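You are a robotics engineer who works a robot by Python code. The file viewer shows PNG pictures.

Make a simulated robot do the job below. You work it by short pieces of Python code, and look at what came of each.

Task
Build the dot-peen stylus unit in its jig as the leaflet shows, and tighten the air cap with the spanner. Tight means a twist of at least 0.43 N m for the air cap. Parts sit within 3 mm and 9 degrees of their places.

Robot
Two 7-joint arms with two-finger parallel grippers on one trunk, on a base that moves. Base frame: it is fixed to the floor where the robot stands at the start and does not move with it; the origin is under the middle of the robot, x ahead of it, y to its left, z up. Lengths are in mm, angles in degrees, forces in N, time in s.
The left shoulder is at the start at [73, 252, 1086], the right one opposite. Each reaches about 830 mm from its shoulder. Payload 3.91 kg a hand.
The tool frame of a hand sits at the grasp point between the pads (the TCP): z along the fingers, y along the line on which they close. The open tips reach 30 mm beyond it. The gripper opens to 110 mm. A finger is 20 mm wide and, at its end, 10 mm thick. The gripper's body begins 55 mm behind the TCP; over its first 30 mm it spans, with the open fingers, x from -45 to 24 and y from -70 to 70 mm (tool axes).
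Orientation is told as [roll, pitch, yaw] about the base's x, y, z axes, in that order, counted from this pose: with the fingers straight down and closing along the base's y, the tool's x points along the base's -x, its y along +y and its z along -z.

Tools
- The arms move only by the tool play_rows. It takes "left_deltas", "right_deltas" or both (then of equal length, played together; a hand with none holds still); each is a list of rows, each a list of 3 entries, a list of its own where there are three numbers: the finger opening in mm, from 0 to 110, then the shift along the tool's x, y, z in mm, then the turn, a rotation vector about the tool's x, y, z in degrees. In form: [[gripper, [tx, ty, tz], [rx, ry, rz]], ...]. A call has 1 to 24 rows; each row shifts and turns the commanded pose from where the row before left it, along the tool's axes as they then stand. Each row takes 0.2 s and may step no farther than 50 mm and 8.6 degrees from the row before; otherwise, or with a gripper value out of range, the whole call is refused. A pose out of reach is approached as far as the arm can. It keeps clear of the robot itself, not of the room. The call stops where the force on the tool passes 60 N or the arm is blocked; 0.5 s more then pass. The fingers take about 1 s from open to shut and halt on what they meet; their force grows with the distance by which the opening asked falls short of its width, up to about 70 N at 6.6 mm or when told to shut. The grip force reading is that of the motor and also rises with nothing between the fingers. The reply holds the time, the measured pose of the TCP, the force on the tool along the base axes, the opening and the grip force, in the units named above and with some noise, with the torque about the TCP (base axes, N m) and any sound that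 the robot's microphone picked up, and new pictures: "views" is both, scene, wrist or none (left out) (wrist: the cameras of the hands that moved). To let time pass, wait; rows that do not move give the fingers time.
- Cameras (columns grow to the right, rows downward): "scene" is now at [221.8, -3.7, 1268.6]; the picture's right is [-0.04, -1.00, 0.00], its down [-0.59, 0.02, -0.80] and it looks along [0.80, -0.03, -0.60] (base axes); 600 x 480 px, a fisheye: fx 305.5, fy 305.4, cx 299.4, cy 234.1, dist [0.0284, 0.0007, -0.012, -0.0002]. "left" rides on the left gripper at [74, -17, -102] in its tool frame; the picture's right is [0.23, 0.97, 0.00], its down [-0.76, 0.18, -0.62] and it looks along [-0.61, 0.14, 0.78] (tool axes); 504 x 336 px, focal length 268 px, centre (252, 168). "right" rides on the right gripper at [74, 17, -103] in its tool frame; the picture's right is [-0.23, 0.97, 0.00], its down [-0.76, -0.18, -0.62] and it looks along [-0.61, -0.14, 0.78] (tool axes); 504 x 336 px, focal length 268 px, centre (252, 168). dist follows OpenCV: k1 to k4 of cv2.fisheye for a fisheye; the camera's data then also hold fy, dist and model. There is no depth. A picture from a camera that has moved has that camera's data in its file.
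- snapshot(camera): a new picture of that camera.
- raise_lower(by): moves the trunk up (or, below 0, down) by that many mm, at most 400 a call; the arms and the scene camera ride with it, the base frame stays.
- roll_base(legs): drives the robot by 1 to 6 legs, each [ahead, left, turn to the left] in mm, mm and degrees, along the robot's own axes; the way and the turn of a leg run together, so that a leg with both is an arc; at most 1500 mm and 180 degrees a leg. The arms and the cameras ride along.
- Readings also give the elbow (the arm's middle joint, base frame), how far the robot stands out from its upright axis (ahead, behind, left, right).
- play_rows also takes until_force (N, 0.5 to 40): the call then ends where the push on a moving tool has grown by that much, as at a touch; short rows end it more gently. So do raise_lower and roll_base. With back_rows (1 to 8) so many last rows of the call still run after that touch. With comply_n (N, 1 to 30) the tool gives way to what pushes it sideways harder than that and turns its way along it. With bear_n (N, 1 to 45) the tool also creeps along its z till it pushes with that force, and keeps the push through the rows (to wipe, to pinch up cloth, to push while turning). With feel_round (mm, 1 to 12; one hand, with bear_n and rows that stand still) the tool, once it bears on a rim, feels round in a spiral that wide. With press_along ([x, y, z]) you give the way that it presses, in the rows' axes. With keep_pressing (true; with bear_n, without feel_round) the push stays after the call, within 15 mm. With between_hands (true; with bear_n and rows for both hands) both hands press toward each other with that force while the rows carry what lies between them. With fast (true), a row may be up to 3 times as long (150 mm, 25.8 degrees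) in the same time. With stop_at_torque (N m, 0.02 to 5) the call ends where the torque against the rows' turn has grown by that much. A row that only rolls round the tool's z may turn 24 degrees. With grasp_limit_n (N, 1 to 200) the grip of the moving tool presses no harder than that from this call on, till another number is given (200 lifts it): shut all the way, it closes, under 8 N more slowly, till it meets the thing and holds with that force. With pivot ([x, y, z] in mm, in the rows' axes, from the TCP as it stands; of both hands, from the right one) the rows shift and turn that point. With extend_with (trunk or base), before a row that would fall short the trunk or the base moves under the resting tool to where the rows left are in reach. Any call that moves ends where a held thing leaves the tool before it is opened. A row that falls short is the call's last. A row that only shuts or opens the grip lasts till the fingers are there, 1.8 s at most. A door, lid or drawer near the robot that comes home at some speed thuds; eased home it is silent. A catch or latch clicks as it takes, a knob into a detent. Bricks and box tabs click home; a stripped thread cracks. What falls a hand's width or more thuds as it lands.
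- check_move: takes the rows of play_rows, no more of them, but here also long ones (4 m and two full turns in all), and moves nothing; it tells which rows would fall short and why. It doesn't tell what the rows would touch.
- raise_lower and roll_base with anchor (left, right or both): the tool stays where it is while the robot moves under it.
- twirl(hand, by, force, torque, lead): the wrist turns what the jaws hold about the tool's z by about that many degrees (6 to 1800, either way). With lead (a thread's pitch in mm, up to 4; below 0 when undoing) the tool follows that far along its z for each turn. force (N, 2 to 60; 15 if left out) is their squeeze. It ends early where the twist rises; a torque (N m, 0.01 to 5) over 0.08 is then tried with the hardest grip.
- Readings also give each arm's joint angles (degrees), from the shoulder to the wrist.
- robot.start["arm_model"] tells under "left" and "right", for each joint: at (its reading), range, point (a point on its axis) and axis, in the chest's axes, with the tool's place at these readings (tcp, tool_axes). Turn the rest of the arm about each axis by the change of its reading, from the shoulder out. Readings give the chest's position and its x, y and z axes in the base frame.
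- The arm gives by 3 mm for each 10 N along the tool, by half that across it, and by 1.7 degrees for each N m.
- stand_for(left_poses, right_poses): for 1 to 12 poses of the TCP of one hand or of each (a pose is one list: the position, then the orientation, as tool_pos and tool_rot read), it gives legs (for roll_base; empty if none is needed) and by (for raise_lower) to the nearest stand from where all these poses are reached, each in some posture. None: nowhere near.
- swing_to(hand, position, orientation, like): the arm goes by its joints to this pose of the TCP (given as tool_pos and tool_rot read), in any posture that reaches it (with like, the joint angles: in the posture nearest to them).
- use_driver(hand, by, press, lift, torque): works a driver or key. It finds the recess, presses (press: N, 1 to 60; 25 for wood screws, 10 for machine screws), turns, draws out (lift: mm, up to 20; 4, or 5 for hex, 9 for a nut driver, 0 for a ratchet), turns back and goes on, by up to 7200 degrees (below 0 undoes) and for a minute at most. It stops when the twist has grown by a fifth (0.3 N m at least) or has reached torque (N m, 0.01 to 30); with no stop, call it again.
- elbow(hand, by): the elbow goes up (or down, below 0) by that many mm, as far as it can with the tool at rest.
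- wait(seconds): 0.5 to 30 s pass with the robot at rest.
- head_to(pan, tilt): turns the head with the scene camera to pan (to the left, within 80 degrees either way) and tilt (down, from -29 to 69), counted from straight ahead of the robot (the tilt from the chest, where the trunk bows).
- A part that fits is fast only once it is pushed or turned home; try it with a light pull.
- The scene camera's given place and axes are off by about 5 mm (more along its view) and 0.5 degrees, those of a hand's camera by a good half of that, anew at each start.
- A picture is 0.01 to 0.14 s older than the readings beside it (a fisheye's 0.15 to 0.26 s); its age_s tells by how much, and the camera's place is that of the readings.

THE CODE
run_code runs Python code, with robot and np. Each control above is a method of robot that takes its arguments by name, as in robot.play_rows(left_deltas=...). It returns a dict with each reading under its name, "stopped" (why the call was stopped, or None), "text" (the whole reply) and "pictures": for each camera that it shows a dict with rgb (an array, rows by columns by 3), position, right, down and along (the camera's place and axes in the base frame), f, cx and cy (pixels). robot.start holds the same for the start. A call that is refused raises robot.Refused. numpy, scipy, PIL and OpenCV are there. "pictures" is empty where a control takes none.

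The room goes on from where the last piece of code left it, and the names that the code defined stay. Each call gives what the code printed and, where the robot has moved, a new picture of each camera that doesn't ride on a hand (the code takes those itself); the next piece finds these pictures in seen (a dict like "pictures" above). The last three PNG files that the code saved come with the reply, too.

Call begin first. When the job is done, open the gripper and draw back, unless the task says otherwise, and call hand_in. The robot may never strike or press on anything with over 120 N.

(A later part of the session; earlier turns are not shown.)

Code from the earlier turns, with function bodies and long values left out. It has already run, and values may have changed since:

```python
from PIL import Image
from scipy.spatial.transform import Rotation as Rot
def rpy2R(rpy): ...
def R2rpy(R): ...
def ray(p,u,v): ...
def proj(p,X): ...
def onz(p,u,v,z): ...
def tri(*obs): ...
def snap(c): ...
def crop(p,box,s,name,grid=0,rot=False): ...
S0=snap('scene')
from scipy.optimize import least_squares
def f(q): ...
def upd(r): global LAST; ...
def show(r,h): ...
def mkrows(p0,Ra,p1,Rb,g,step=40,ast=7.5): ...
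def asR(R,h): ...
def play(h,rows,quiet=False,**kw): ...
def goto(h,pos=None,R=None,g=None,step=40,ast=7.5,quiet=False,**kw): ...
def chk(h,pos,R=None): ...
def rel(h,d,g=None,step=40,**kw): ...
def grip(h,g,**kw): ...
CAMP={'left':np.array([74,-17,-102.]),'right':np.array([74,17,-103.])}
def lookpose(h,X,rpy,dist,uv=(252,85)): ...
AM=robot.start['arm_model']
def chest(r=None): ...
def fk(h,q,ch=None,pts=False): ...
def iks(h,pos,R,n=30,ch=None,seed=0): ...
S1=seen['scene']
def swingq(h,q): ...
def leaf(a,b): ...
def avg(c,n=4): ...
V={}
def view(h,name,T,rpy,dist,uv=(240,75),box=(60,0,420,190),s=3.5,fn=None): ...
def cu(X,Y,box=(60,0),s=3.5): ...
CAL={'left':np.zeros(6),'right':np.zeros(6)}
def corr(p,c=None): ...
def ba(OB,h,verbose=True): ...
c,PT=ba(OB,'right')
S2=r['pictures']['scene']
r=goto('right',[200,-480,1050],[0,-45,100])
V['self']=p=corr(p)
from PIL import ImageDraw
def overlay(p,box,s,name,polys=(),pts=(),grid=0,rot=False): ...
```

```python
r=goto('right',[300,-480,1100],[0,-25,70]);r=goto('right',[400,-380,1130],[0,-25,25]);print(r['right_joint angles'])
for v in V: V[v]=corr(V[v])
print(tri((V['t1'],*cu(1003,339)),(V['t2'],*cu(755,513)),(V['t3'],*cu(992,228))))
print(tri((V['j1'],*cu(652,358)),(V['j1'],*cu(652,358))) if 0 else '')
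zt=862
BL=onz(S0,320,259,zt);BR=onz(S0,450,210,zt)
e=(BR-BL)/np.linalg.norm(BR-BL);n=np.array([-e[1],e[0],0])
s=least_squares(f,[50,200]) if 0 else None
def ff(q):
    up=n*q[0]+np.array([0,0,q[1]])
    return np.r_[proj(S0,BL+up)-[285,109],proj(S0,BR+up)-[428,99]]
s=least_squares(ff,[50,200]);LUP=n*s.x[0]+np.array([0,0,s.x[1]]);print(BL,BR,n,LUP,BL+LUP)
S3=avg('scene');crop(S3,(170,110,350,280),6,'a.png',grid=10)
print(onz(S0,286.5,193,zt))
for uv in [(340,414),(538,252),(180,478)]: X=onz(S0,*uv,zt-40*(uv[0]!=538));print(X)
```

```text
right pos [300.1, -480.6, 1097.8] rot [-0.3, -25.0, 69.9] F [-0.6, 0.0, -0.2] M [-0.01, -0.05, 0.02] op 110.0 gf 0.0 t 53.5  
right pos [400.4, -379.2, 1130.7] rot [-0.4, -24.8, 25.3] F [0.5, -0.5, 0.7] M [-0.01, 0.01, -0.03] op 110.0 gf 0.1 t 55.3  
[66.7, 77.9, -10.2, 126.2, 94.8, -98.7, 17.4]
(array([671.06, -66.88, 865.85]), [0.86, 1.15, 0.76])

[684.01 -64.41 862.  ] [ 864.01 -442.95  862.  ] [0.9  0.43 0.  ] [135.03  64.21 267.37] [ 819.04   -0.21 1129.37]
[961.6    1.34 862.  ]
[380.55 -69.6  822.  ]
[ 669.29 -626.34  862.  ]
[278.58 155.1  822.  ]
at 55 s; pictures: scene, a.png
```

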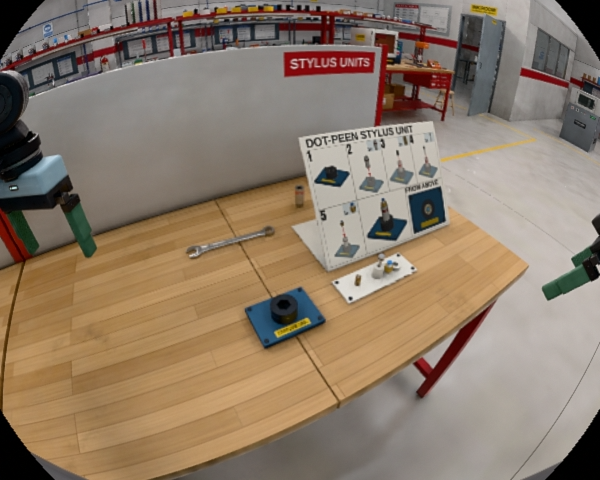

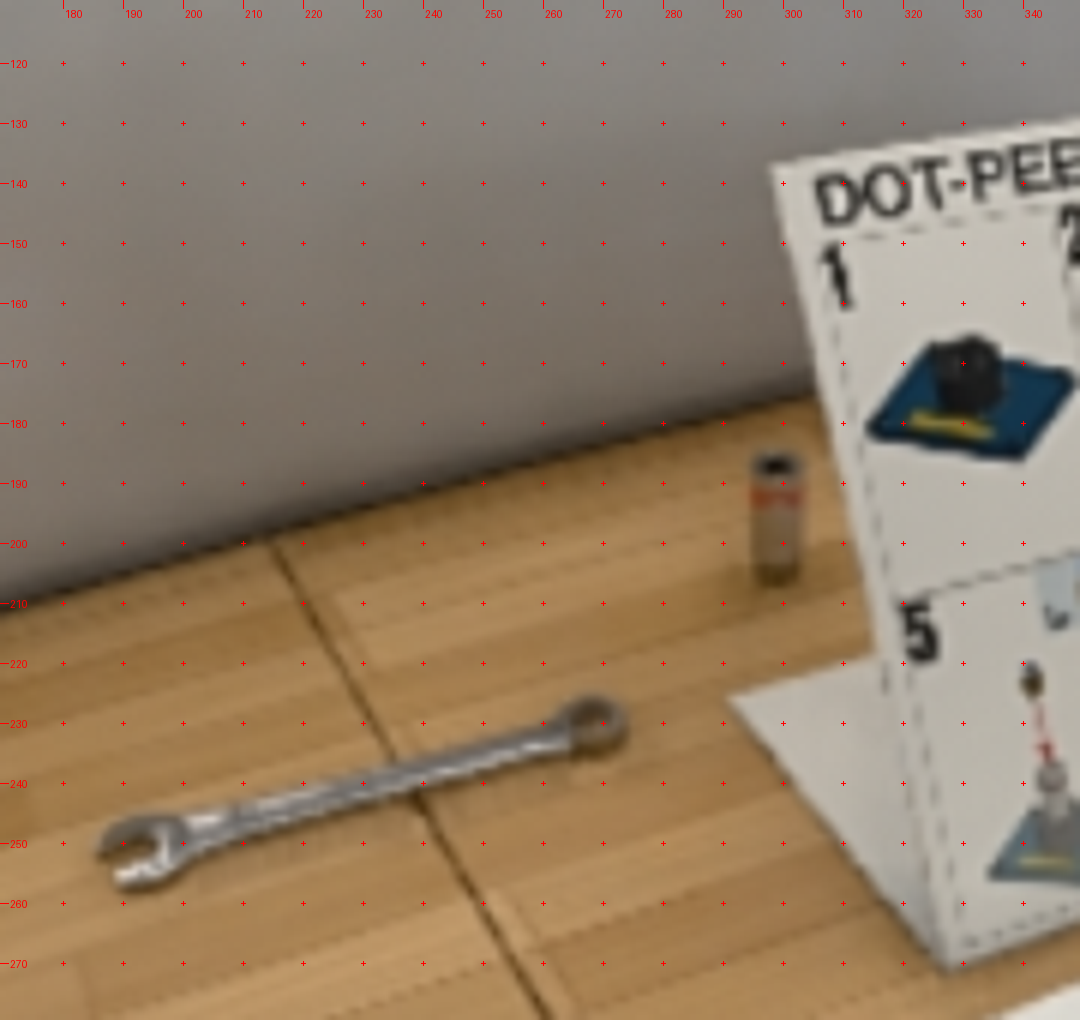

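```python
NN=np.array([np.cos(np.radians(28.3)),np.sin(np.radians(28.3)),0]);EE=np.array([NN[1],-NN[0],0])
BL=np.array([671,-67,864.]);BR=BL+e*415;LUP=np.array([133,63,262.])
LP=np.array([BL+(BR-BL)*a+LUP*b for a in np.linspace(0,1,30) for b in np.linspace(0,1,22)])
def chest_at(x,y,hd,base=None):
    cp,cR=chest();bx,by,bh=LAST['robot x, y, heading']
    if base is not None: cp,cR=base;bx=by=bh=0
    Rz=Rot.from_euler('z',hd-bh,degrees=True).as_matrix()
    return Rz@(cp-[bx,by,0])+[x,y,0],Rz@cR
def clear(h,q,ch):
    X,RR,P=fk(h,q,ch,True)
    pts=[(P[3]+(P[5]-P[3])*t,60) for t in np.linspace(0,1,8)]+[(X+RR@[0,y,z],40) for y in(-40,0,40) for z in(-140,-100,-60)]+[(X+RR@CAMP[h],30),(X,40)]
    return min(np.linalg.norm(LP-a,axis=1).min()-r for a,r in pts)
def ik1(h,pos,R,q0,ch=None,w=1.0):
    R=asR(R,h);rg=np.array(AM[h]['range']);mid=rg.mean(1);half=(rg[:,1]-rg[:,0])/2
    def f(q):
        X,RR=fk(h,q,ch)
        return np.r_[X-pos,200*Rot.from_matrix(RR.T@R).as_rotvec(),w*((q-mid)/half)**3]
    s=least_squares(f,np.clip(q0,rg[:,0]+1,rg[:,1]-1),bounds=(rg[:,0],rg[:,1]),max_nfev=60)
    return s.x,np.linalg.norm(s.fun[:6])
Bd=np.array([950,0,905.])
for h in('left','right'):
  for (n0,e0,hd) in ([(150,250,28),(160,300,13),(160,380,13),(170,350,0)] if h=='left' else [(150,50,28),(160,50,43),(160,-30,43),(170,50,55)]):
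    b=NN*n0+EE*e0;ch=chest_at(b[0],b[1],hd)
    for rpy in ([0,-20,0],[0,-35,0],[0,-35,-20],[0,-45,-10]):
        q,er=ik1(h,Bd,rpy,np.array([90,30,-50,60,70,-80,20.]),ch)
        print(h,n0,e0,hd,rpy,q.round(),round(er,1),round(clear(h,q,ch)))
```

```text
left 150 250 28 [0, -20, 0] [103. -23. -90.  24.  74. -54.  22.] 58.3 -16
left 150 250 28 [0, -35, 0] [101. -23. -90.  25.  64. -45.  28.] 29.6 -17
left 150 250 28 [0, -35, -20] [102. -23. -90.  20.  85. -42.  -6.] 28.3 7
left 150 250 28 [0, -45, -10] [ 99. -23. -90.  22.  70. -34.  14.] 10.0 -2
left 160 300 13 [0, -20, 0] [101.   3. -80.  46.  65. -71.  32.] 0.0 -10
left 160 300 13 [0, -35, 0] [ 95.  11. -77.  65.  46. -64.  44.] 0.0 -10
left 160 300 13 [0, -35, -20] [ 93.  13. -73.  64.  58. -58.  16.] 0.0 20
left 160 300 13 [0, -45, -10] [ 88.  16. -71.  72.  38. -55.  36.] 0.0 6
left 160 380 13 [0, -20, 0] [100.  19. -81.  66.  65. -72.  35.] 0.0 -5
left 160 380 13 [0, -35, 0] [ 92.  24. -75.  79.  46. -65.  44.] 0.0 -10
left 160 380 13 [0, -35, -20] [ 90.  26. -70.  77.  59. -60.  15.] 0.0 20
left 160 380 13 [0, -45, -10] [ 83.  28. -66.  85.  40. -56.  33.] 0.0 6
left 170 350 0 [0, -20, 0] [ 98.  37. -80.  83.  63. -75.  47.] 0.0 10
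left 170 350 0 [0, -35, 0] [ 86.  40. -70.  94.  42. -71.  53.] 0.0 -2
left 170 350 0 [0, -35, -20] [ 84.  43. -65.  92.  54. -62.  27.] 0.0 24
left 170 350 0 [0, -45, -10] [ 77.  44. -62.  99.  35. -60.  44.] 0.0 6
right 150 50 28 [0, -20, 0] [ 96.  37. -71.  57.  59. -76.  48.] 0.0 -49
right 150 50 28 [0, -35, 0] [ 92.  42. -71.  72.  44. -69.  61.] 0.0 -48
right 150 50 28 [0, -35, -20] [ 96.  36. -78.  65.  42. -78.  80.] 0.0 -51
right 150 50 28 [0, -45, -10] [ 88.  40. -69.  75.  27. -74.  76.] 0.0 -51
right 160 50 43 [0, -20, 0] [ 85.  67. -65.  81.  63. -76.  58.] 0.0 -45
right 160 50 43 [0, -35, 0] [ 71.  68. -53.  92.  43. -72.  68.] 0.0 -54
right 160 50 43 [0, -35, -20] [ 79.  64. -61.  87.  41. -84.  86.] 0.0 -46
right 160 50 43 [0, -45, -10] [ 66.  65. -50.  95.  27. -79.  82.] 0.0 -52
right 160 -30 43 [0, -20, 0] [ 68.  66. -39.  72.  58. -78.  42.] 0.0 -48
right 160 -30 43 [0, -35, 0] [ 59.  72. -39.  85.  47. -65.  56.] 0.0 -46
right 160 -30 43 [0, -35, -20] [ 68.  67. -45.  82.  40. -78.  75.] 0.0 -50
right 160 -30 43 [0, -45, -10] [ 59.  71. -43.  89.  31. -68.  76.] 0.0 -46
right 170 50 55 [0, -20, 0] [ 13.  96. -10.  94.  76. -59.  66.] 0.0 -51
right 170 50 55 [0, -35, 0] [ 30.  97. -32. 103.  52. -54.  87.] 0.0 -45
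right 170 50 55 [0, -35, -20] [ 54.  87. -46. 100.  48. -76.  97.] 0.0 -49
right 170 50 55 [0, -45, -10] [ 32.  91. -33. 106.  35. -68. 102.] 0.0 -50
at 55 s; pictures: none, as the robot has not moved
```

```python
for XY in[(885,303),(570,217),(1250,395)]:
    X=onz(V['self'],(1260-XY[0])/2.5-.5,(575-XY[1])/2.5-.5,862);print(X,X@NN,X@EE)
for XY in[(522,215),(495,310),(438,392),(418,465),(505,88)]:
    o,d=ray(V['self'],(1260-XY[0])/2.5-.5,(575-XY[1])/2.5-.5)
    print([ (o+d*(y-o[1])/d[1]).round() for y in(0,-130)])
h='left'
for (n0,e0,hd) in [(140,330,20),(130,330,13),(130,400,13),(130,400,20),(140,420,28)]:
    b=NN*n0+EE*e0;ch=chest_at(b[0],b[1],hd)
    for rpy in ([0,-10,-30],[0,-20,-30],[0,-20,-50],[0,-30,-40],[0,-40,-30],[0,-35,-50]):
        q,er=ik1(h,Bd,rpy,np.array([90,30,-50,60,70,-80,20.]),ch)
        print(h,n0,e0,hd,rpy,q.round(),round(er,1),round(clear(h,q,ch)))
```

```text
[370.98 -80.38 862.  ] 288.530778081459 246.64985163453412
[ 56.56 493.35 862.  ] 283.69292696198255 -407.56284983070327
[ 485.95 -273.54  862.  ] 298.187759014575 471.23163236405867
[array([ 80.,   0., 965.]), array([ 107., -130.,  988.])]
[array([ 39.,   0., 881.]), array([  74., -130.,  922.])]
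[array([-30.,   0., 811.]), array([  21., -130.,  867.])]
[array([-63.,   0., 741.]), array([  -5., -130.,  813.])]
[array([  86.,    0., 1082.]), array([ 111., -130., 1079.])]
left 140 330 20 [0, -10, -30] [106. -16. -87.  11.  88. -70. -24.] 25.8 -32
left 140 330 20 [0, -20, -30] [105. -14. -84.  11.  89. -64. -27.] 6.3 -17
left 140 330 20 [0, -20, -50] [105. -13. -85.  11.  97. -66. -50.] 17.2 -4
left 140 330 20 [0, -30, -40] [100.  -5. -70.  25.  82. -61. -36.] 0.0 21
left 140 330 20 [0, -40, -30] [ 94.   5. -70.  48.  72. -50. -13.] 0.0 34
left 140 330 20 [0, -35, -50] [100. -10. -60.  13.  85. -63. -58.] 0.3 31
left 130 330 13 [0, -10, -30] [105.  -9. -79.  11.  80. -74. -24.] 9.3 -27
left 130 330 13 [0, -20, -30] [101.   4. -73.  35.  75. -69. -15.] 0.0 2
left 130 330 13 [0, -20, -50] [104.  -5. -69.  12.  81. -71. -50.] 0.7 -2
left 130 330 13 [0, -30, -40] [ 96.  10. -68.  44.  77. -63. -25.] 0.0 35
left 130 330 13 [0, -40, -30] [ 90.  17. -66.  59.  67. -53.  -8.] 0.0 38
left 130 330 13 [0, -35, -50] [ 95.  10. -63.  40.  83. -63. -42.] 0.0 52
left 130 400 13 [0, -10, -30] [103.  10. -78.  38.  79. -78. -16.] 0.0 -13
left 130 400 13 [0, -20, -30] [ 99.  18. -74.  53.  76. -70. -11.] 0.0 8
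left 130 400 13 [0, -20, -50] [ 99.  15. -72.  44.  83. -73. -38.] 0.0 18
left 130 400 13 [0, -30, -40] [ 93.  22. -67.  58.  78. -65. -24.] 0.0 36
left 130 400 13 [0, -40, -30] [ 86.  27. -62.  69.  68. -55. -10.] 0.0 37
left 130 400 13 [0, -35, -50] [ 91.  22. -62.  54.  84. -65. -41.] 0.0 53
left 130 400 20 [0, -10, -30] [106. -10. -81.  11.  83. -74. -30.] 9.4 -39
left 130 400 20 [0, -20, -30] [101.   2. -73.  33.  77. -69. -22.] 0.0 -7
left 130 400 20 [0, -20, -50] [104.  -7. -73.  11.  87. -72. -56.] 3.2 -15
left 130 400 20 [0, -30, -40] [ 97.   8. -68.  41.  81. -64. -33.] 0.0 24
left 130 400 20 [0, -40, -30] [ 91.  15. -65.  57.  72. -54. -17.] 0.0 32
left 130 400 20 [0, -35, -50] [ 96.   6. -63.  35.  86. -65. -51.] 0.0 39
left 140 420 28 [0, -10, -30] [106. -16. -88.  11.  89. -71. -31.] 23.0 -44
left 140 420 28 [0, -20, -30] [105. -15. -81.  11.  88. -66. -35.] 5.1 -29
left 140 420 28 [0, -20, -50] [105. -13. -84.  11.  98. -68. -57.] 17.5 -18
left 140 420 28 [0, -30, -40] [100.  -7. -68.  21.  85. -64. -46.] 0.0 6
left 140 420 28 [0, -40, -30] [ 94.   5. -69.  47.  78. -52. -25.] 0.0 27
left 140 420 28 [0, -35, -50] [102. -10. -73.  11. 102. -64. -66.] 4.4 17
at 55 s; pictures: none, as the robot has not moved
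```

```python
print(onz(S3,215,199,862)@NN)
r=goto('left',[400,330,1240],[0,-35,-20]);print(r['left_joint angles'])
r=goto('right',[390,-380,1230],[0,-35,20]);print(r['right_joint angles'])
def drive_to(x,y,hd,**kw):
    bx,by,bh=LAST['robot x, y, heading'];c_,s_=np.cos(np.radians(bh)),np.sin(np.radians(bh));dx,dy=x-bx,y-by
    legs=[[c_*dx+s_*dy,-s_*dx+c_*dy,0.]]
    if abs(hd-bh)>1: legs.append([0.,0.,hd-bh])
    r=upd(robot.roll_base(legs=legs,**kw));print(r['robot x, y, heading'],r['stopped'],r['chest position']);return r
b=NN*70+EE*400
r=drive_to(b[0],b[1],8)
```

```text
1010.2114169666382
left pos [399.7, 329.9, 1242.3] rot [0.0, -35.1, -20.0] F [0.1, 0.3, -0.8] M [-0.03, -0.04, -0.01] op 110.2 gf 0.1 t 56.9  
[138.2, 77.0, -69.2, 124.6, 102.9, -92.7, 32.1]
right pos [392.6, -377.4, 1232.6] rot [0.4, -34.7, 19.9] F [0.3, 0.5, 0.5] M [0.0, -0.01, -0.04] op 110.0 gf 0.1 t 58.0  
[86.7, 74.3, -13.4, 123.1, 97.7, -105.1, 25.3]
[245.5, -318.4, 7.2] None [283.7, -317.0, 1183.6]
at 62 s; pictures: scene
```

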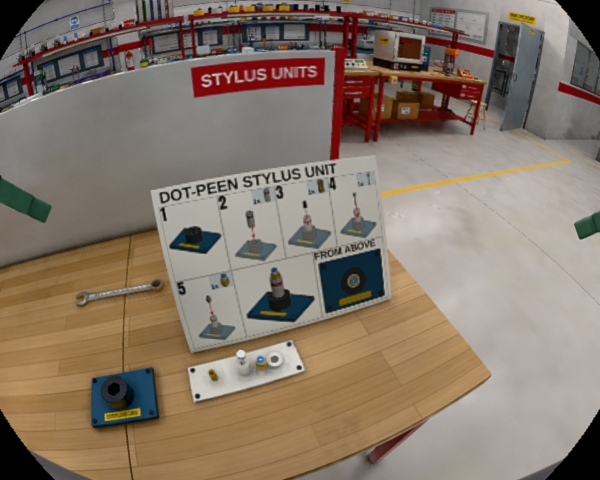

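```python
b=NN*148+EE*400
r=drive_to(b[0],b[1],7.2)
show(r,'left');show(r,'right')
P=lookpose('left',np.array([950,0,895.]),[0,-35,-40],300,uv=(262,75));print(P)
q,er=ik1('left',P,[0,-35,-40],np.array(r['left_joint angles']));print(q,er,clear('left',q,chest()),fk('left',q,pts=True)[2])
```

```text
[318.7, -285.2, 7.6] None [355.9, -280.9, 1182.1]
left pos [676.3, 93.4, 1241.5] rot [0.3, -35.0, -12.5] F [-0.6, 0.2, 0.2] M [-0.01, 0.01, -0.01] op 110.2 gf 0.1 t 63.8  
right pos [760.9, -610.7, 1230.9] rot [0.3, -34.9, 27.4] F [-0.1, 0.0, 0.5] M [0.03, -0.07, -0.02] op 110.0 gf 0.0 t 63.8  
[ 847.19   66.32 1030.28]
[ 95.38  59.78 -65.   101.02  88.77 -66.66  -9.44] 0.0006878265437376703 31.266908907435194 [[ 350.4   -98.05 1174.4 ]
 [ 341.25  -28.66 1174.41]
 [ 377.56   63.13 1159.4 ]
 [ 489.88  267.19 1129.51]
 [ 588.4   242.43 1145.21]
 [ 763.72  136.37 1185.91]
 [ 787.86  116.1  1140.82]]
at 64 s; pictures: scene
```

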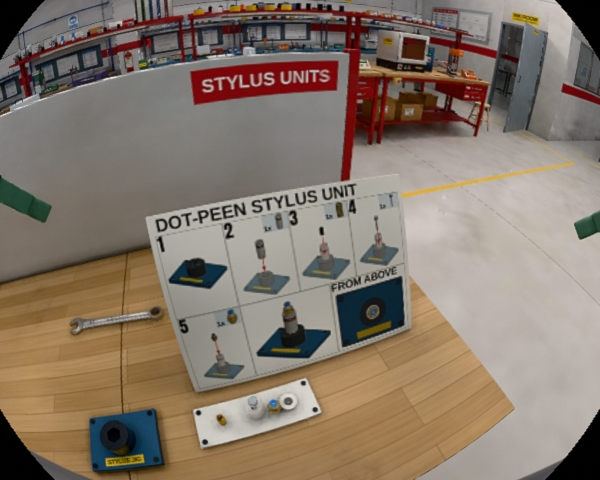

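```python
J=np.array([546,26,890.])
for rpy,d in [([0,-12,-20],230),([0,-15,-75],230),([0,-40,-70],220),([0,-40,-30],220),([0,-15,30],230),([0,-35,-110],220)]:
    P=lookpose('left',J,rpy,d,uv=(262,75))
    q,er=ik1('left',P,rpy,np.array(LAST['left_joint angles']));print(rpy,P,q.round(),round(er,1),round(clear('left',q,chest())),fk('left',q,pts=True)[2][3])
```

```text
[0, -12, -20] [ 521.45   26.69 1002.14] [  44.   66.   -8.  144.   96. -109.   34.] 70.1 144 [ 380.15  281.12 1055.46]
[0, -15, -75] [ 530.97   52.14 1000.77] [ 22. 127. -16. 144. 124. -43. -54.] 27.1 166 [ 335.49  242.49 1369.55]
[0, -40, -70] [517.59  84.54 972.92] [ 91. 116. -88. 141. 122. -51. -71.] 0.0 194 [ 191.83  266.89 1218.66]
[0, -40, -30] [486.61  52.58 972.92] [ 60. 126. -85. 144. 164. -20. -98.] 71.1 213 [ 203.66  242.   1313.86]
[0, -15, 30] [ 524.64    4.72 1000.77] [  86.   58.  -56.  144.   92. -115.  106.] 83.2 104 [ 489.81  260.99 1099.16]
[0, -35, -110] [559.31  82.08 978.24] [ 45.  94. -32. 128. 122. -76. -89.] 0.0 150 [ 318.    304.21 1191.39]
at 64 s; pictures: none, as the robot has not moved
```

```python
r=goto('left',[700,200,1180],[0,-35,-40])
r=goto('left',[780,170,1040],[0,-35,-40])
Bd=np.array([950,0,895.])
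p=view('left','b1',Bd,[0,-35,-45],270,uv=(262,75),box=(80,0,440,190),fn='a.png')
print(clear('left',LAST['left_joint angles'],chest()))
```

```text
left pos [699.5, 199.5, 1179.5] rot [-0.1, -35.0, -40.0] F [-0.4, 0.8, 0.4] M [0.03, -0.02, 0.01] op 110.2 gf 0.2 t 65.2  
left pos [780.8, 171.7, 1039.4] rot [-0.2, -34.9, -40.0] F [0.6, -0.8, 0.0] M [-0.04, 0.01, 0.01] op 110.2 gf 0.0 t 66.7  
left pos [874.6, 62.5, 1015.4] rot [0.3, -35.1, -45.0] F [0.1, -0.2, 0.9] M [-0.02, -0.03, -0.02] op 110.2 gf 0.0 t 68.0  
[109.7, 57.1, -85.5, 93.4, 99.0, -58.1, -19.2]
42.19752192526005
at 69 s; pictures: scene, a.png
```

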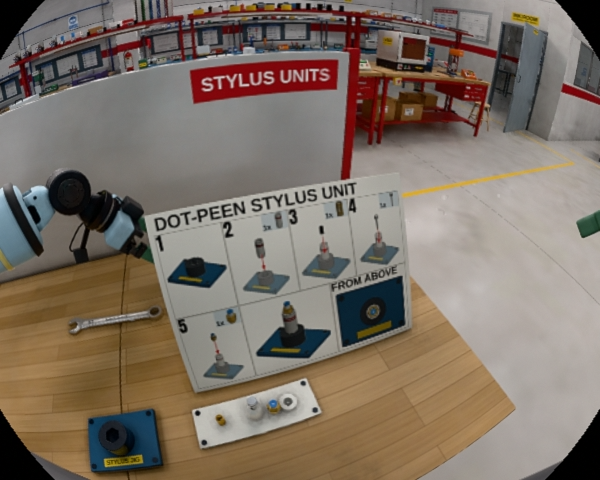

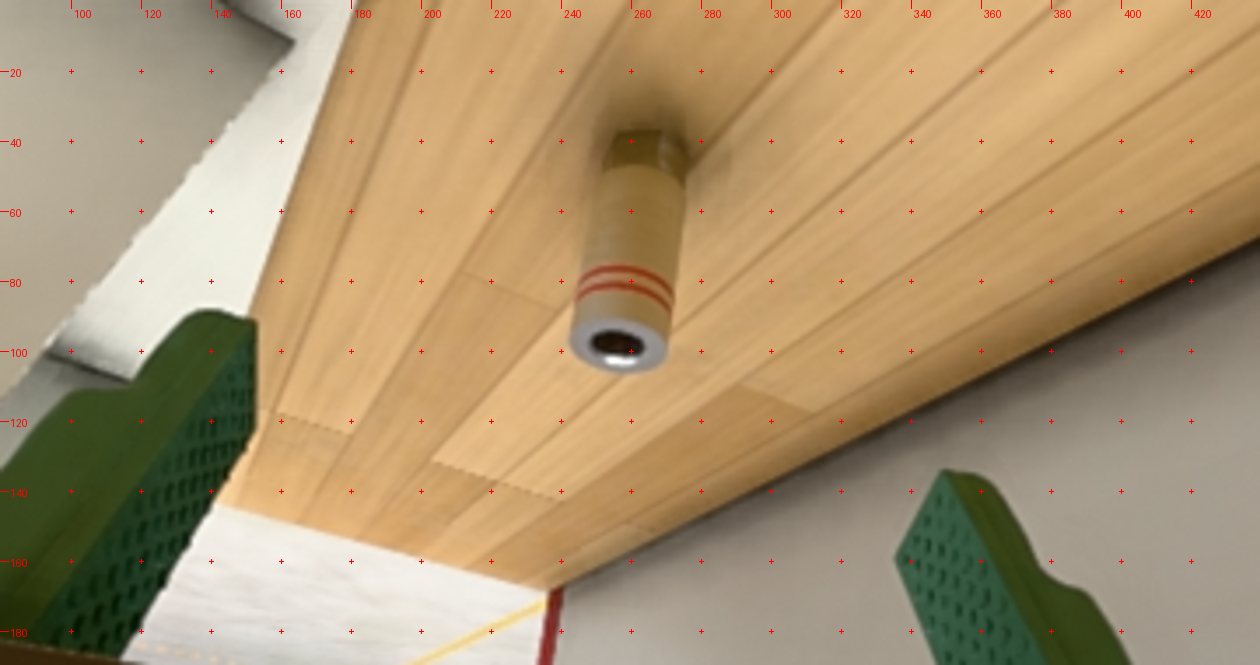

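```python
def pre(h,T,rpy,d,uv=(262,75)):
    P=lookpose(h,T,rpy,d,uv=uv);q,er=ik1(h,P,rpy,np.array(LAST[h+'_joint angles']));print(rpy,P,q.round(),round(er,1),round(clear(h,q,chest())),fk(h,q,pts=True)[2][3]@NN)
for rpy,d in [([0,-35,-70],220),([0,-50,-45],200),([0,-25,-50],220),([0,-40,-25],200),([0,-35,-50],170)]: pre('left',Bd,rpy,d)
view('left','b2',Bd,[0,-50,-45],200,uv=(262,75),box=(80,0,440,190),fn='a.png')
view('left','b3',Bd,[0,-35,-70],220,uv=(262,75),box=(80,0,440,190),fn='b.png');
```

```text
[0, -35, -70] [924.15  51.52 983.24] [ 97.  40. -66.  64. 102. -78. -58.] 0.0 90 605.527155286119
[0, -50, -45] [904.65  38.95 958.21] [ 80.  51. -57.  89.  91. -50. -29.] 0.0 66 561.416910385177
[0, -25, -50] [918.5   27.16 991.84] [103.  41. -74.  77.  90. -74. -24.] 0.0 29 607.5203086443306
[0, -40, -25] [904.83  16.07 967.6 ] [ 93.  50. -72.  98.  67. -55.  16.] 0.0 0 581.9096192801265
[0, -35, -50] [937.98  12.32 953.85] [ 93.  40. -66.  75.  88. -65. -29.] 0.0 52 599.7053362373402
left pos [904.8, 36.8, 956.4] rot [0.1, -49.8, -45.2] F [0.7, -0.4, -0.2] M [-0.01, 0.01, 0.01] op 110.2 gf 0.0 t 69.8  
[98.8, 55.2, -84.3, 90.2, 103.9, -37.4, -29.7]
left pos [923.0, 50.4, 983.4] rot [-0.3, -35.0, -69.9] F [-0.2, 0.8, 0.1] M [0.03, -0.02, 0.02] op 110.2 gf 0.1 t 71.9  
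[105.7, 42.0, -81.1, 65.2, 112.9, -71.7, -59.4]
at 73 s; pictures: scene, a.png, b.png
```

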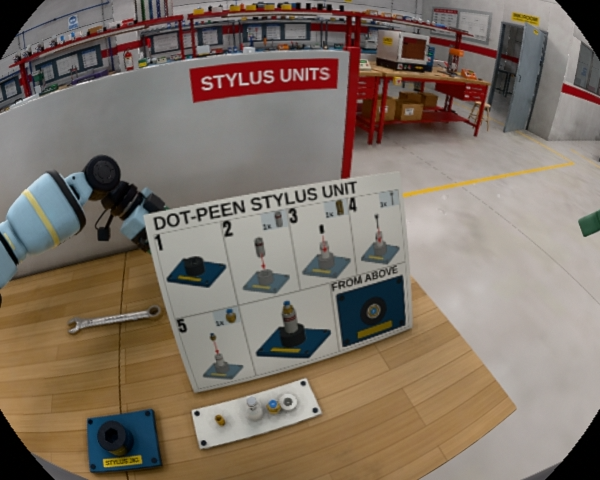

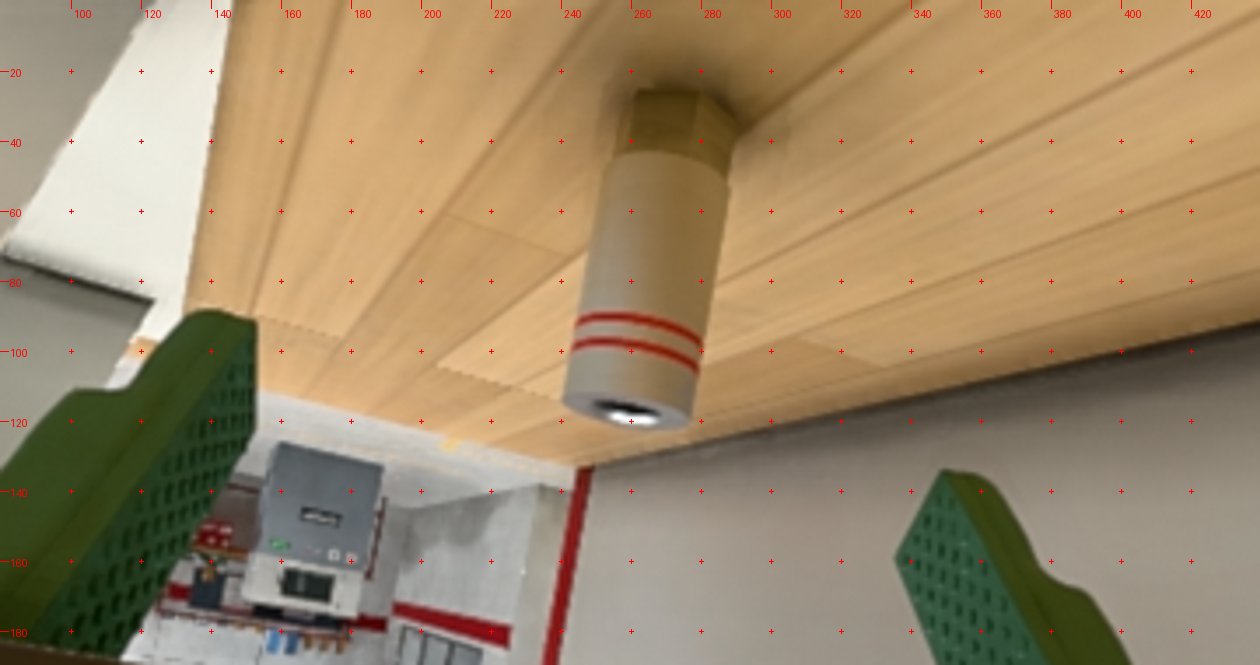

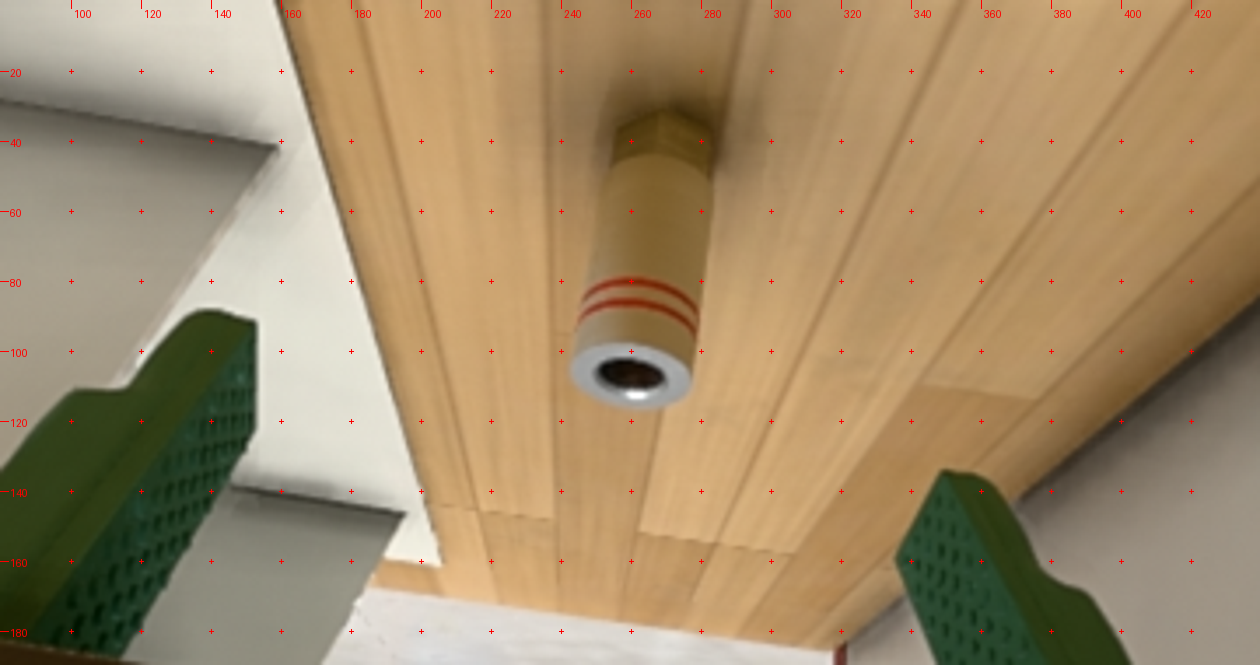

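```python
r=goto('left',[800,180,1030],[0,-25,-60])
SP=np.array([785,178,866.])
for rpy,d in [([0,-10,-60],240),([0,-10,-10],240),([0,-15,28],240),([0,-15,60],240),([0,-40,20],240),([0,-15,-100],240)]: pre('left',SP,rpy,d)
view('left','s1',SP,[0,-10,-40],270,uv=(262,95),box=(80,0,440,190),fn='a.png')
view('left','s2',SP,[0,-12,15],240,uv=(262,70),box=(80,0,440,190),fn='b.png');
```

```text
left pos [799.4, 182.1, 1030.5] rot [0.1, -25.1, -59.9] F [-0.5, -0.1, -0.2] M [0.02, -0.03, 0.02] op 110.2 gf 0.1 t 74.4  
[0, -10, -60] [765.28 194.51 987.6 ] [107.  69. -81.  95.  95. -86. -42.] 0.0 169 531.4855646127395
[0, -10, -10] [759.68 173.51 987.6 ] [106.  71. -80. 105.  85. -84.  17.] 0.0 118 525.9890960202947
[0, -15, 28] [758.54 153.94 985.04] [108.  69. -84. 113.  75. -85.  65.] 0.0 81 533.1729850910842
[0, -15, 60] [775.31 143.57 985.04] [115.  61. -93. 108.  76. -91.  99.] 0.0 46 562.7387602300186
[0, -40, 20] [711.22 141.76 959.23] [ 71.  82. -60. 137.  39. -72.  74.] 0.0 95 465.90795164821145
[0, -15, -100] [782.33 213.67 985.04] [110.  63. -86.  79. 103. -91. -92.] 0.0 201 555.7613647039132
left pos [732.2, 198.3, 1004.9] rot [0.0, -10.2, -39.9] F [-0.3, 0.4, -0.3] M [0.02, 0.0, -0.01] op 110.2 gf 0.1 t 75.6  
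[114.2, 76.2, -87.8, 104.3, 94.3, -83.4, -19.4]
left pos [763.3, 164.5, 986.5] rot [0.2, -11.7, 15.1] F [0.1, 0.3, -0.8] M [-0.01, 0.01, 0.03] op 110.2 gf 0.1 t 78.5  
[111.3, 69.3, -88.3, 108.5, 80.7, -82.4, 47.3]
at 80 s; pictures: scene, a.png, b.png
```

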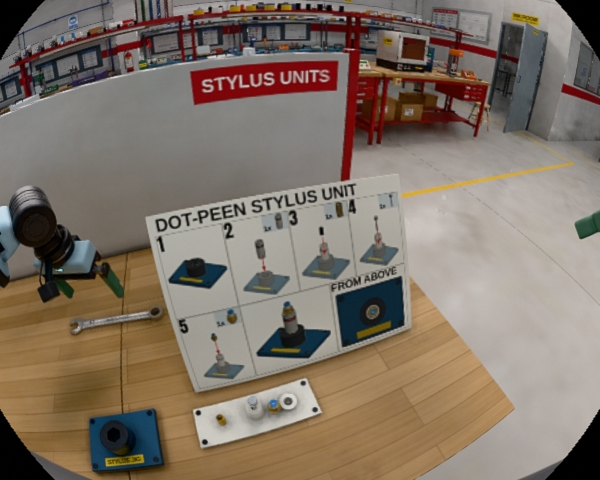

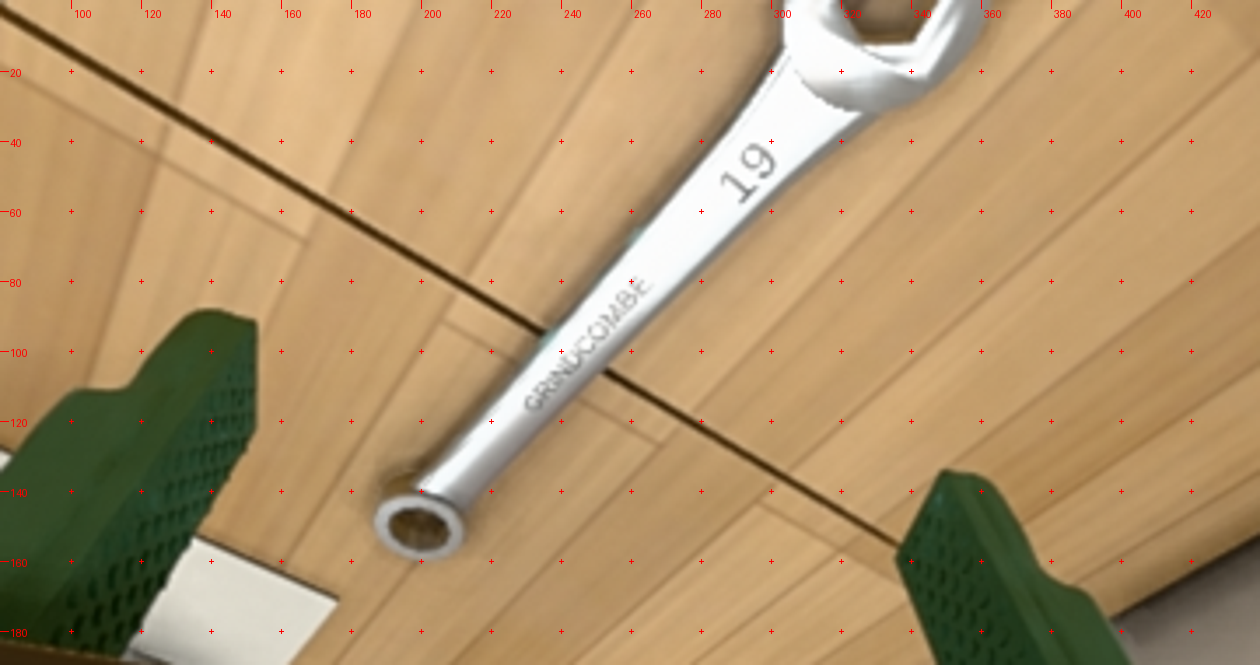

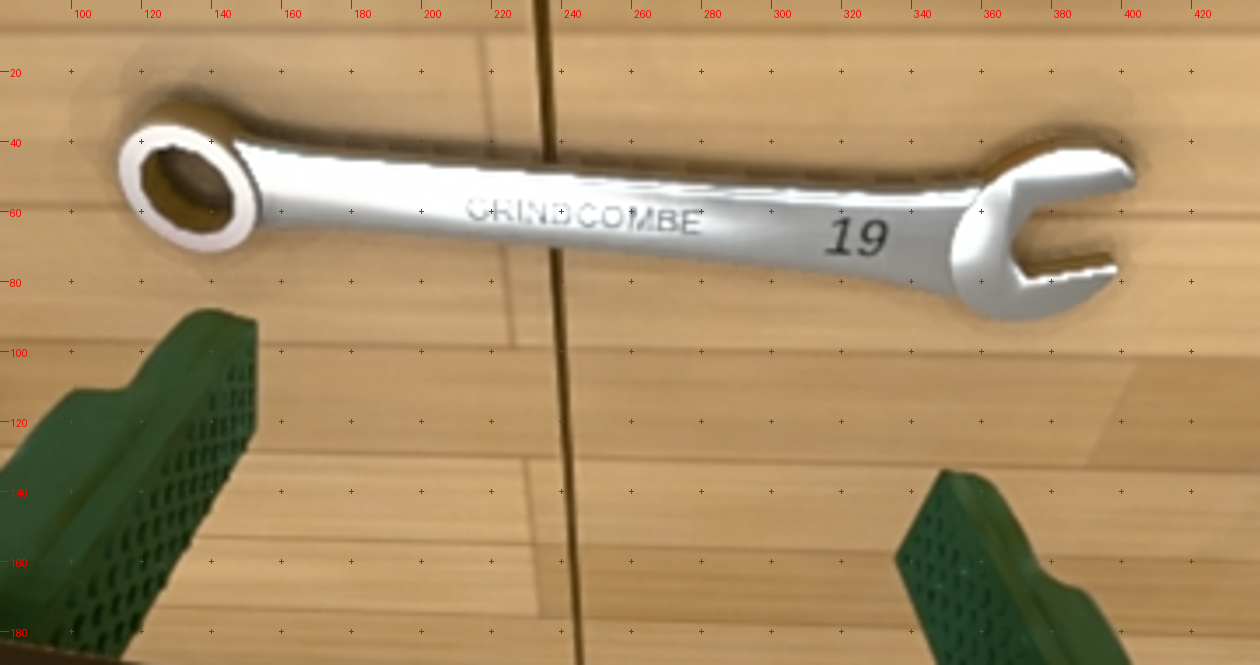

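```python
view('left','s3',SP,[0,-40,20],240,uv=(262,70),box=(80,0,440,190),fn='a.png')
view('left','s4',SP+[-10,15,0],[0,-15,55],240,uv=(262,70),box=(80,0,440,190),fn='b.png')
view('left','s5',SP,[0,-15,-100],240,uv=(262,70),box=(80,0,440,190),fn='c.png');
```

```text
left pos [713.5, 141.6, 963.3] rot [-0.3, -40.0, 20.2] F [-0.4, -0.8, 0.9] M [-0.01, -0.04, 0.0] op 110.2 gf 0.0 t 80.8  
[100.8, 82.2, -91.9, 136.5, 39.4, -69.3, 78.0]
left pos [761.7, 161.3, 986.1] rot [0.0, -15.0, 55.2] F [-0.2, 0.7, -0.1] M [-0.01, -0.02, -0.03] op 110.2 gf 0.0 t 83.5  
[109.9, 65.2, -86.6, 109.5, 73.8, -91.5, 91.6]
left pos [783.6, 212.6, 987.7] rot [0.0, -15.1, -99.9] F [-0.1, 0.1, 0.1] M [-0.05, -0.04, 0.0] op 110.2 gf 0.0 t 89.1  
[106.8, 62.3, -81.9, 78.1, 102.0, -92.6, -91.4]
at 90 s; pictures: scene, a.png, b.png, c.png
```

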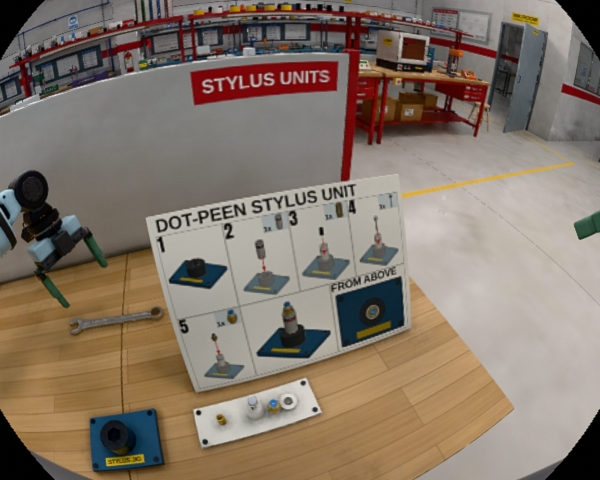

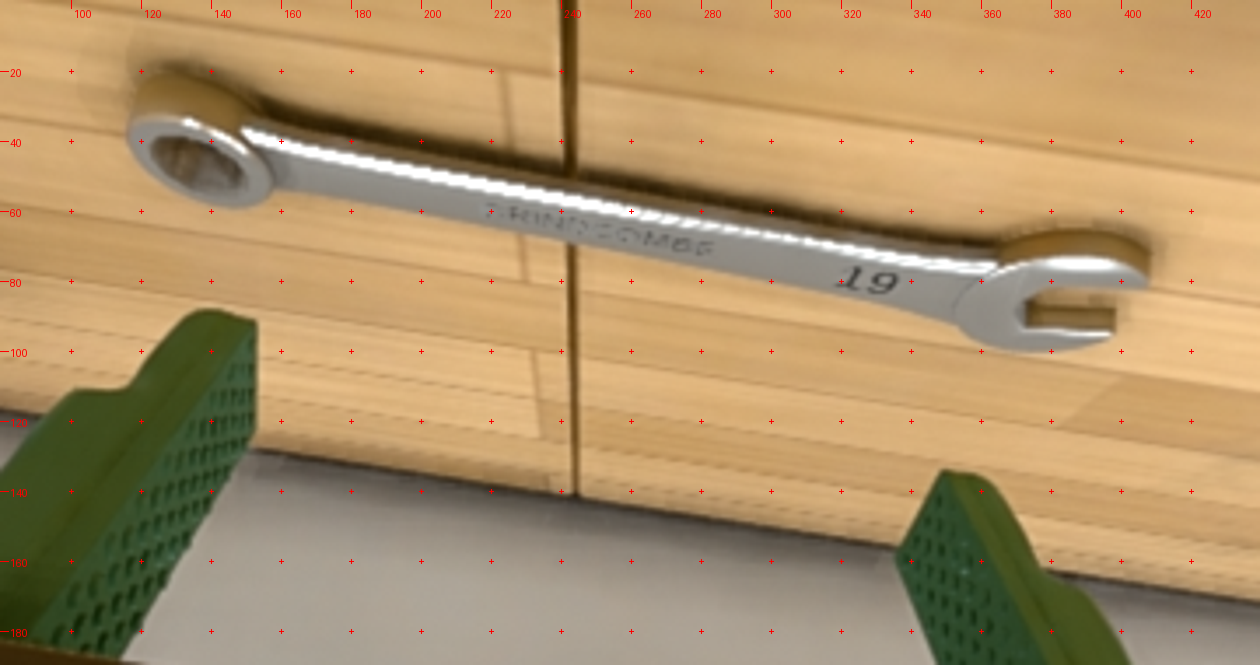

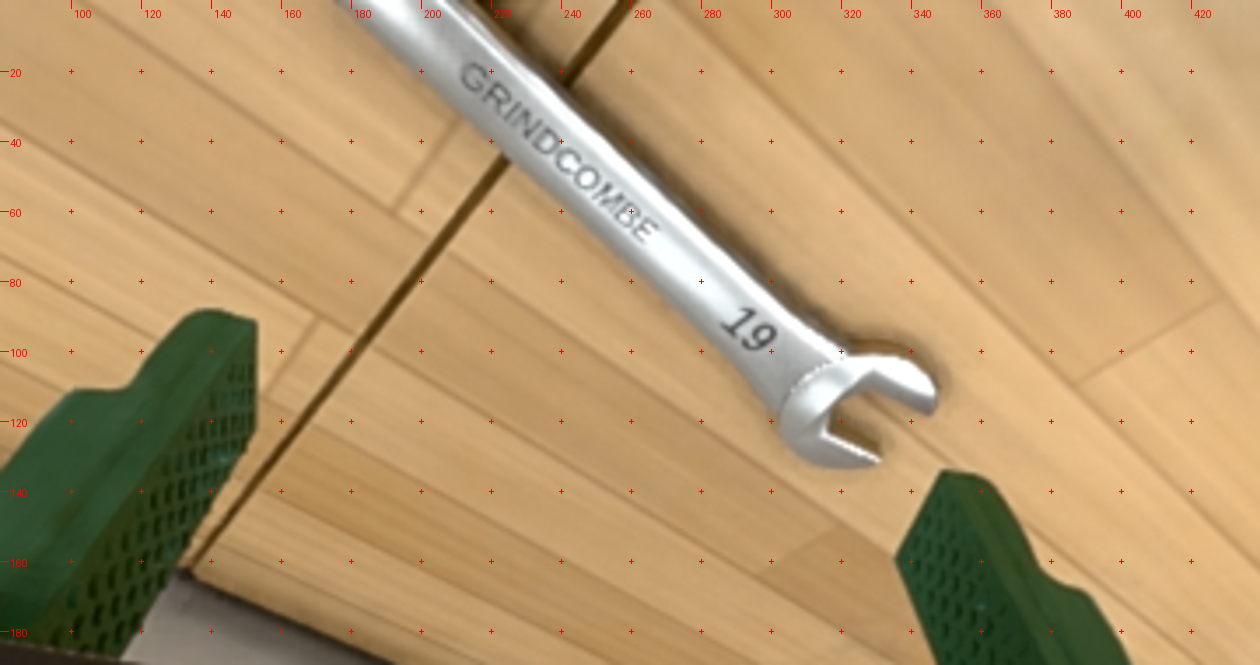

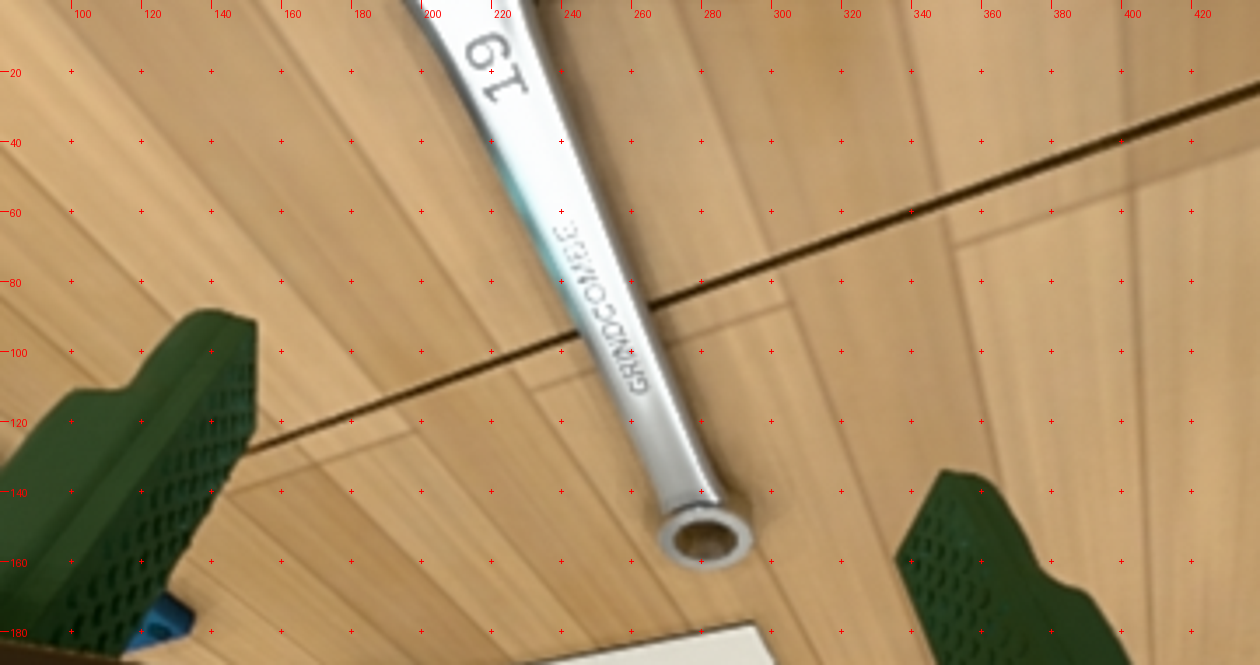

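```python
OL={'s1':dict(w1=(442,321),w2=(661,444),w3=(756,500),w5=(305,242),sring=(419,526),n19=(748,174),lc=(340,600)),
's2':dict(w1=(480,30),w2=(515,347),w3=(525,459),w4=(539,617),sring=(188,188),n19=(856,238),jA=(1134,186),jB=(1117,270)),
's3':dict(w1=(503,70),w2=(526,281),w3=(533,350),w4=(541,437),sring=(200,161),n19=(867,281),jA=(1149,288),jB=(1115,332)),
's4':dict(w2=(395,212),w3=(318,317),n19=(749,330),jA=(935,414),jB=(881,459)),
's5':dict(w1=(790,301),w2=(533,390),w3=(415,430),w4=(231,495),w5=(954,246),sring=(706,538),n19=(497,68),lc=(755,622)),
'b1':dict(top=(619,345),w6=(433,462),w7=(738,384),v1=(659,130),v0=(616,130)),
'b2':dict(top=(627,411),w6=(438,364),w7=(800,338),v1=(697,91),v0=(637,89)),
'b3':dict(top=(631,375),w6=(639,533),w7=(920,382),v1=(667,108),v0=(617,128))}
OL={v:{k:cu(*x,box=(80,0)) for k,x in d.items()} for v,d in OL.items()}
cl,PL=ba(OL,'left')
```

```text
cal [  7.64 -20.8  115.71  -2.64   2.82 -15.13] sd [0.26 0.55 0.76 0.13 0.16 0.12] rms px 10.305029204201757
jA [748.15 212.76 896.72] [0.3  0.33 0.57]
jB [752.93 217.95 897.87] [0.28 0.37 0.58]
lc [828.35 112.36 894.93] [0.55 0.72 0.73]
n19 [767.9  195.32 903.74] [0.16 0.19 0.59]
sring [807.2  146.53 911.03] [0.32 0.33 0.59]
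top [966.94  -7.94 924.53] [0.44 0.45 0.56]
v0 [954.63 -12.62 898.6 ] [0.43 0.51 0.59]
v1 [956.56  -7.33 897.02] [0.43 0.48 0.59]
w1 [797.74 160.74 882.93] [0.25 0.23 0.64]
w2 [786.23 177.57 918.69] [0.16 0.15 0.59]
w3 [784.97 181.33 928.91] [0.16 0.15 0.61]
w4 [773.59 181.77 944.5 ] [0.16 0.17 0.65]
w5 [-2.89e+08  5.10e+08  8.11e+08] [8.25e+12 1.46e+13 2.32e+13]
w6 [1047.46 -120.13  903.81] [1.43 1.71 0.84]
w7 [1021.15  -20.62  890.84] [0.98 0.67 0.74]
[[-5.37  5.1   6.89  1.82  1.44  1.95]
 [ 3.01 -7.14 -4.56 -1.95 -0.13 -0.6 ]
 [ 1.56 12.59 -1.69  0.33 -0.36 -0.54]
 [-1.27 -4.22  4.31  0.93 -0.47 -1.  ]
 [ 2.8  -6.03 -3.07 -1.29 -0.45 -0.74]
 [-1.17 -0.74  2.02  0.82 -0.43  0.05]
 [-3.14  0.62 -1.07  0.27  0.25  0.02]
 [ 3.61 -0.26 -2.32 -0.99  0.22  0.52]]
at 90 s; pictures: none, as the robot has not moved
```

```python
OL['s5'].update({k:cu(*x,box=(80,0)) for k,x in dict(w1=(533,390),w2=(790,301),w3=(954,246),w5=(415,430),w4=(1133,188)).items()})
cl,PL=ba(OL,'left')
```

```text
cal [-2.88  4.33  5.76  1.09  0.48  0.2 ] sd [0.73 0.99 1.83 0.12 0.21 0.17] rms px 1.0606203828468652
jA [715.93 262.11 873.19] [0.69 0.86 0.89]
jB [731.51 275.72 871.78] [0.62 0.99 0.93]
lc [840.78  28.31 864.6 ] [1.05 1.68 1.31]
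n19 [754.53 219.11 873.05] [0.33 0.42 0.88]
sring [814.55  84.64 875.52] [0.61 0.89 0.85]
top [948.45   1.8  925.98] [0.64 0.63 0.79]
v0 [937.04   0.11 867.23] [0.68 0.71 0.99]
v1 [943.36   9.59 865.75] [0.7  0.66 1.  ]
w1 [759.39 129.09 865.19] [0.38 0.51 0.85]
w2 [824.44 165.44 864.73] [0.5  0.33 0.91]
w3 [859.24 183.86 864.34] [0.78 0.41 0.93]
w4 [888.88 206.94 880.73] [1.05 0.58 0.91]
w5 [725.04 109.83 864.09] [0.62 0.82 1.13]
w6 [1079.05 -204.4   861.86] [2.5  3.21 1.54]
w7 [1063.27  -24.59  866.89] [1.84 1.12 1.22]
[[-0.06 -0.18 -0.28  0.03 -0.02 -0.05]
 [ 0.14 -0.38  0.59  0.36  0.15 -0.05]
 [-0.02 -0.37  0.23 -0.13 -0.   -0.08]
 [ 0.02  0.11 -0.2  -0.04 -0.    0.09]
 [ 0.01  0.79 -0.3  -0.14 -0.06  0.15]
 [-0.18  0.46  0.3  -0.17 -0.05 -0.  ]
 [ 0.12 -0.1  -0.18 -0.01 -0.07  0.01]
 [-0.04 -0.32 -0.14  0.12  0.07 -0.05]]
at 90 s; pictures: none, as the robot has not moved
```

```python
del OL['s5']['w4']
cl,PL=ba(OL,'left')
CAL['left']=cl
for v in OL: V[v]=corr(V[v])
def circ(c,r,n=40,a0=0): return [np.array(c)+r*np.array([np.cos(t),np.sin(t),0]) for t in np.radians(a0)+np.linspace(0,2*np.pi,n+1)]
t=PL['top']
for v in('v0','v1'): d=PL[v]-t;print(np.hypot(d[0],d[1]),np.degrees(np.arctan2(d[1],d[0])))
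overlay(V['b2'],(220,10,320,135),7,'a.png',polys=[circ(t,13),circ([t[0],t[1],863],12.7,6,a0=126),circ([t[0],t[1],878],12.7,6,a0=126)])
overlay(V['b3'],(220,10,320,135),7,'b.png',polys=[circ(t,13),circ([t[0],t[1],863],12.7,6,a0=126),circ([t[0],t[1],878],12.7,6,a0=126),circ(t,6)])
```

```text
cal [-1.09 -2.33  1.78 -0.29  0.27 -0.43] sd [0.75 1.   1.89 0.13 0.21 0.16] rms px 0.27964344061823326
jA [715.01 263.89 868.38] [0.71 0.89 0.92]
jB [730.99 278.07 867.26] [0.63 1.03 0.96]
lc [843.13  26.3  864.07] [1.07 1.71 1.3 ]
n19 [754.32 220.17 868.91] [0.34 0.44 0.9 ]
sring [816.56  82.96 872.67] [0.63 0.92 0.88]
top [949.04   1.64 922.93] [0.65 0.64 0.79]
v0 [937.42  -0.95 863.59] [0.69 0.72 1.  ]
v1 [943.76   8.71 861.99] [0.71 0.68 1.01]
w1 [759.76 128.13 861.45] [0.39 0.52 0.88]
w2 [826.11 165.72 861.64] [0.52 0.34 0.94]
w3 [861.34 184.92 861.8 ] [0.81 0.42 0.95]
w4 [931.19 222.47 860.23] [2.27 1.09 1.54]
w5 [724.56 109.19 862.5 ] [0.63 0.83 1.13]
w6 [1081.42 -207.38  864.94] [2.51 3.24 1.49]
w7 [1064.91  -25.21  865.49] [1.85 1.13 1.2 ]
[[ 0.05 -0.28 -0.19  0.11  0.03  0.  ]
 [ 0.06  0.04 -0.1   0.01  0.05 -0.03]
 [-0.06 -0.23  0.1   0.07 -0.01 -0.02]
 [-0.09  0.16  0.07 -0.07 -0.05  0.02]
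 [ 0.09  0.29  0.14 -0.1   0.    0.04]
 [-0.11  0.23  0.17 -0.05 -0.03 -0.01]
 [ 0.01 -0.02 -0.09 -0.03 -0.06 -0.  ]
 [ 0.03 -0.2  -0.1   0.06  0.06 -0.01]]
11.91137298826378 -167.44049360428755
8.82214716285534 126.7501860759788
at 90 s; pictures: a.png, b.png
```

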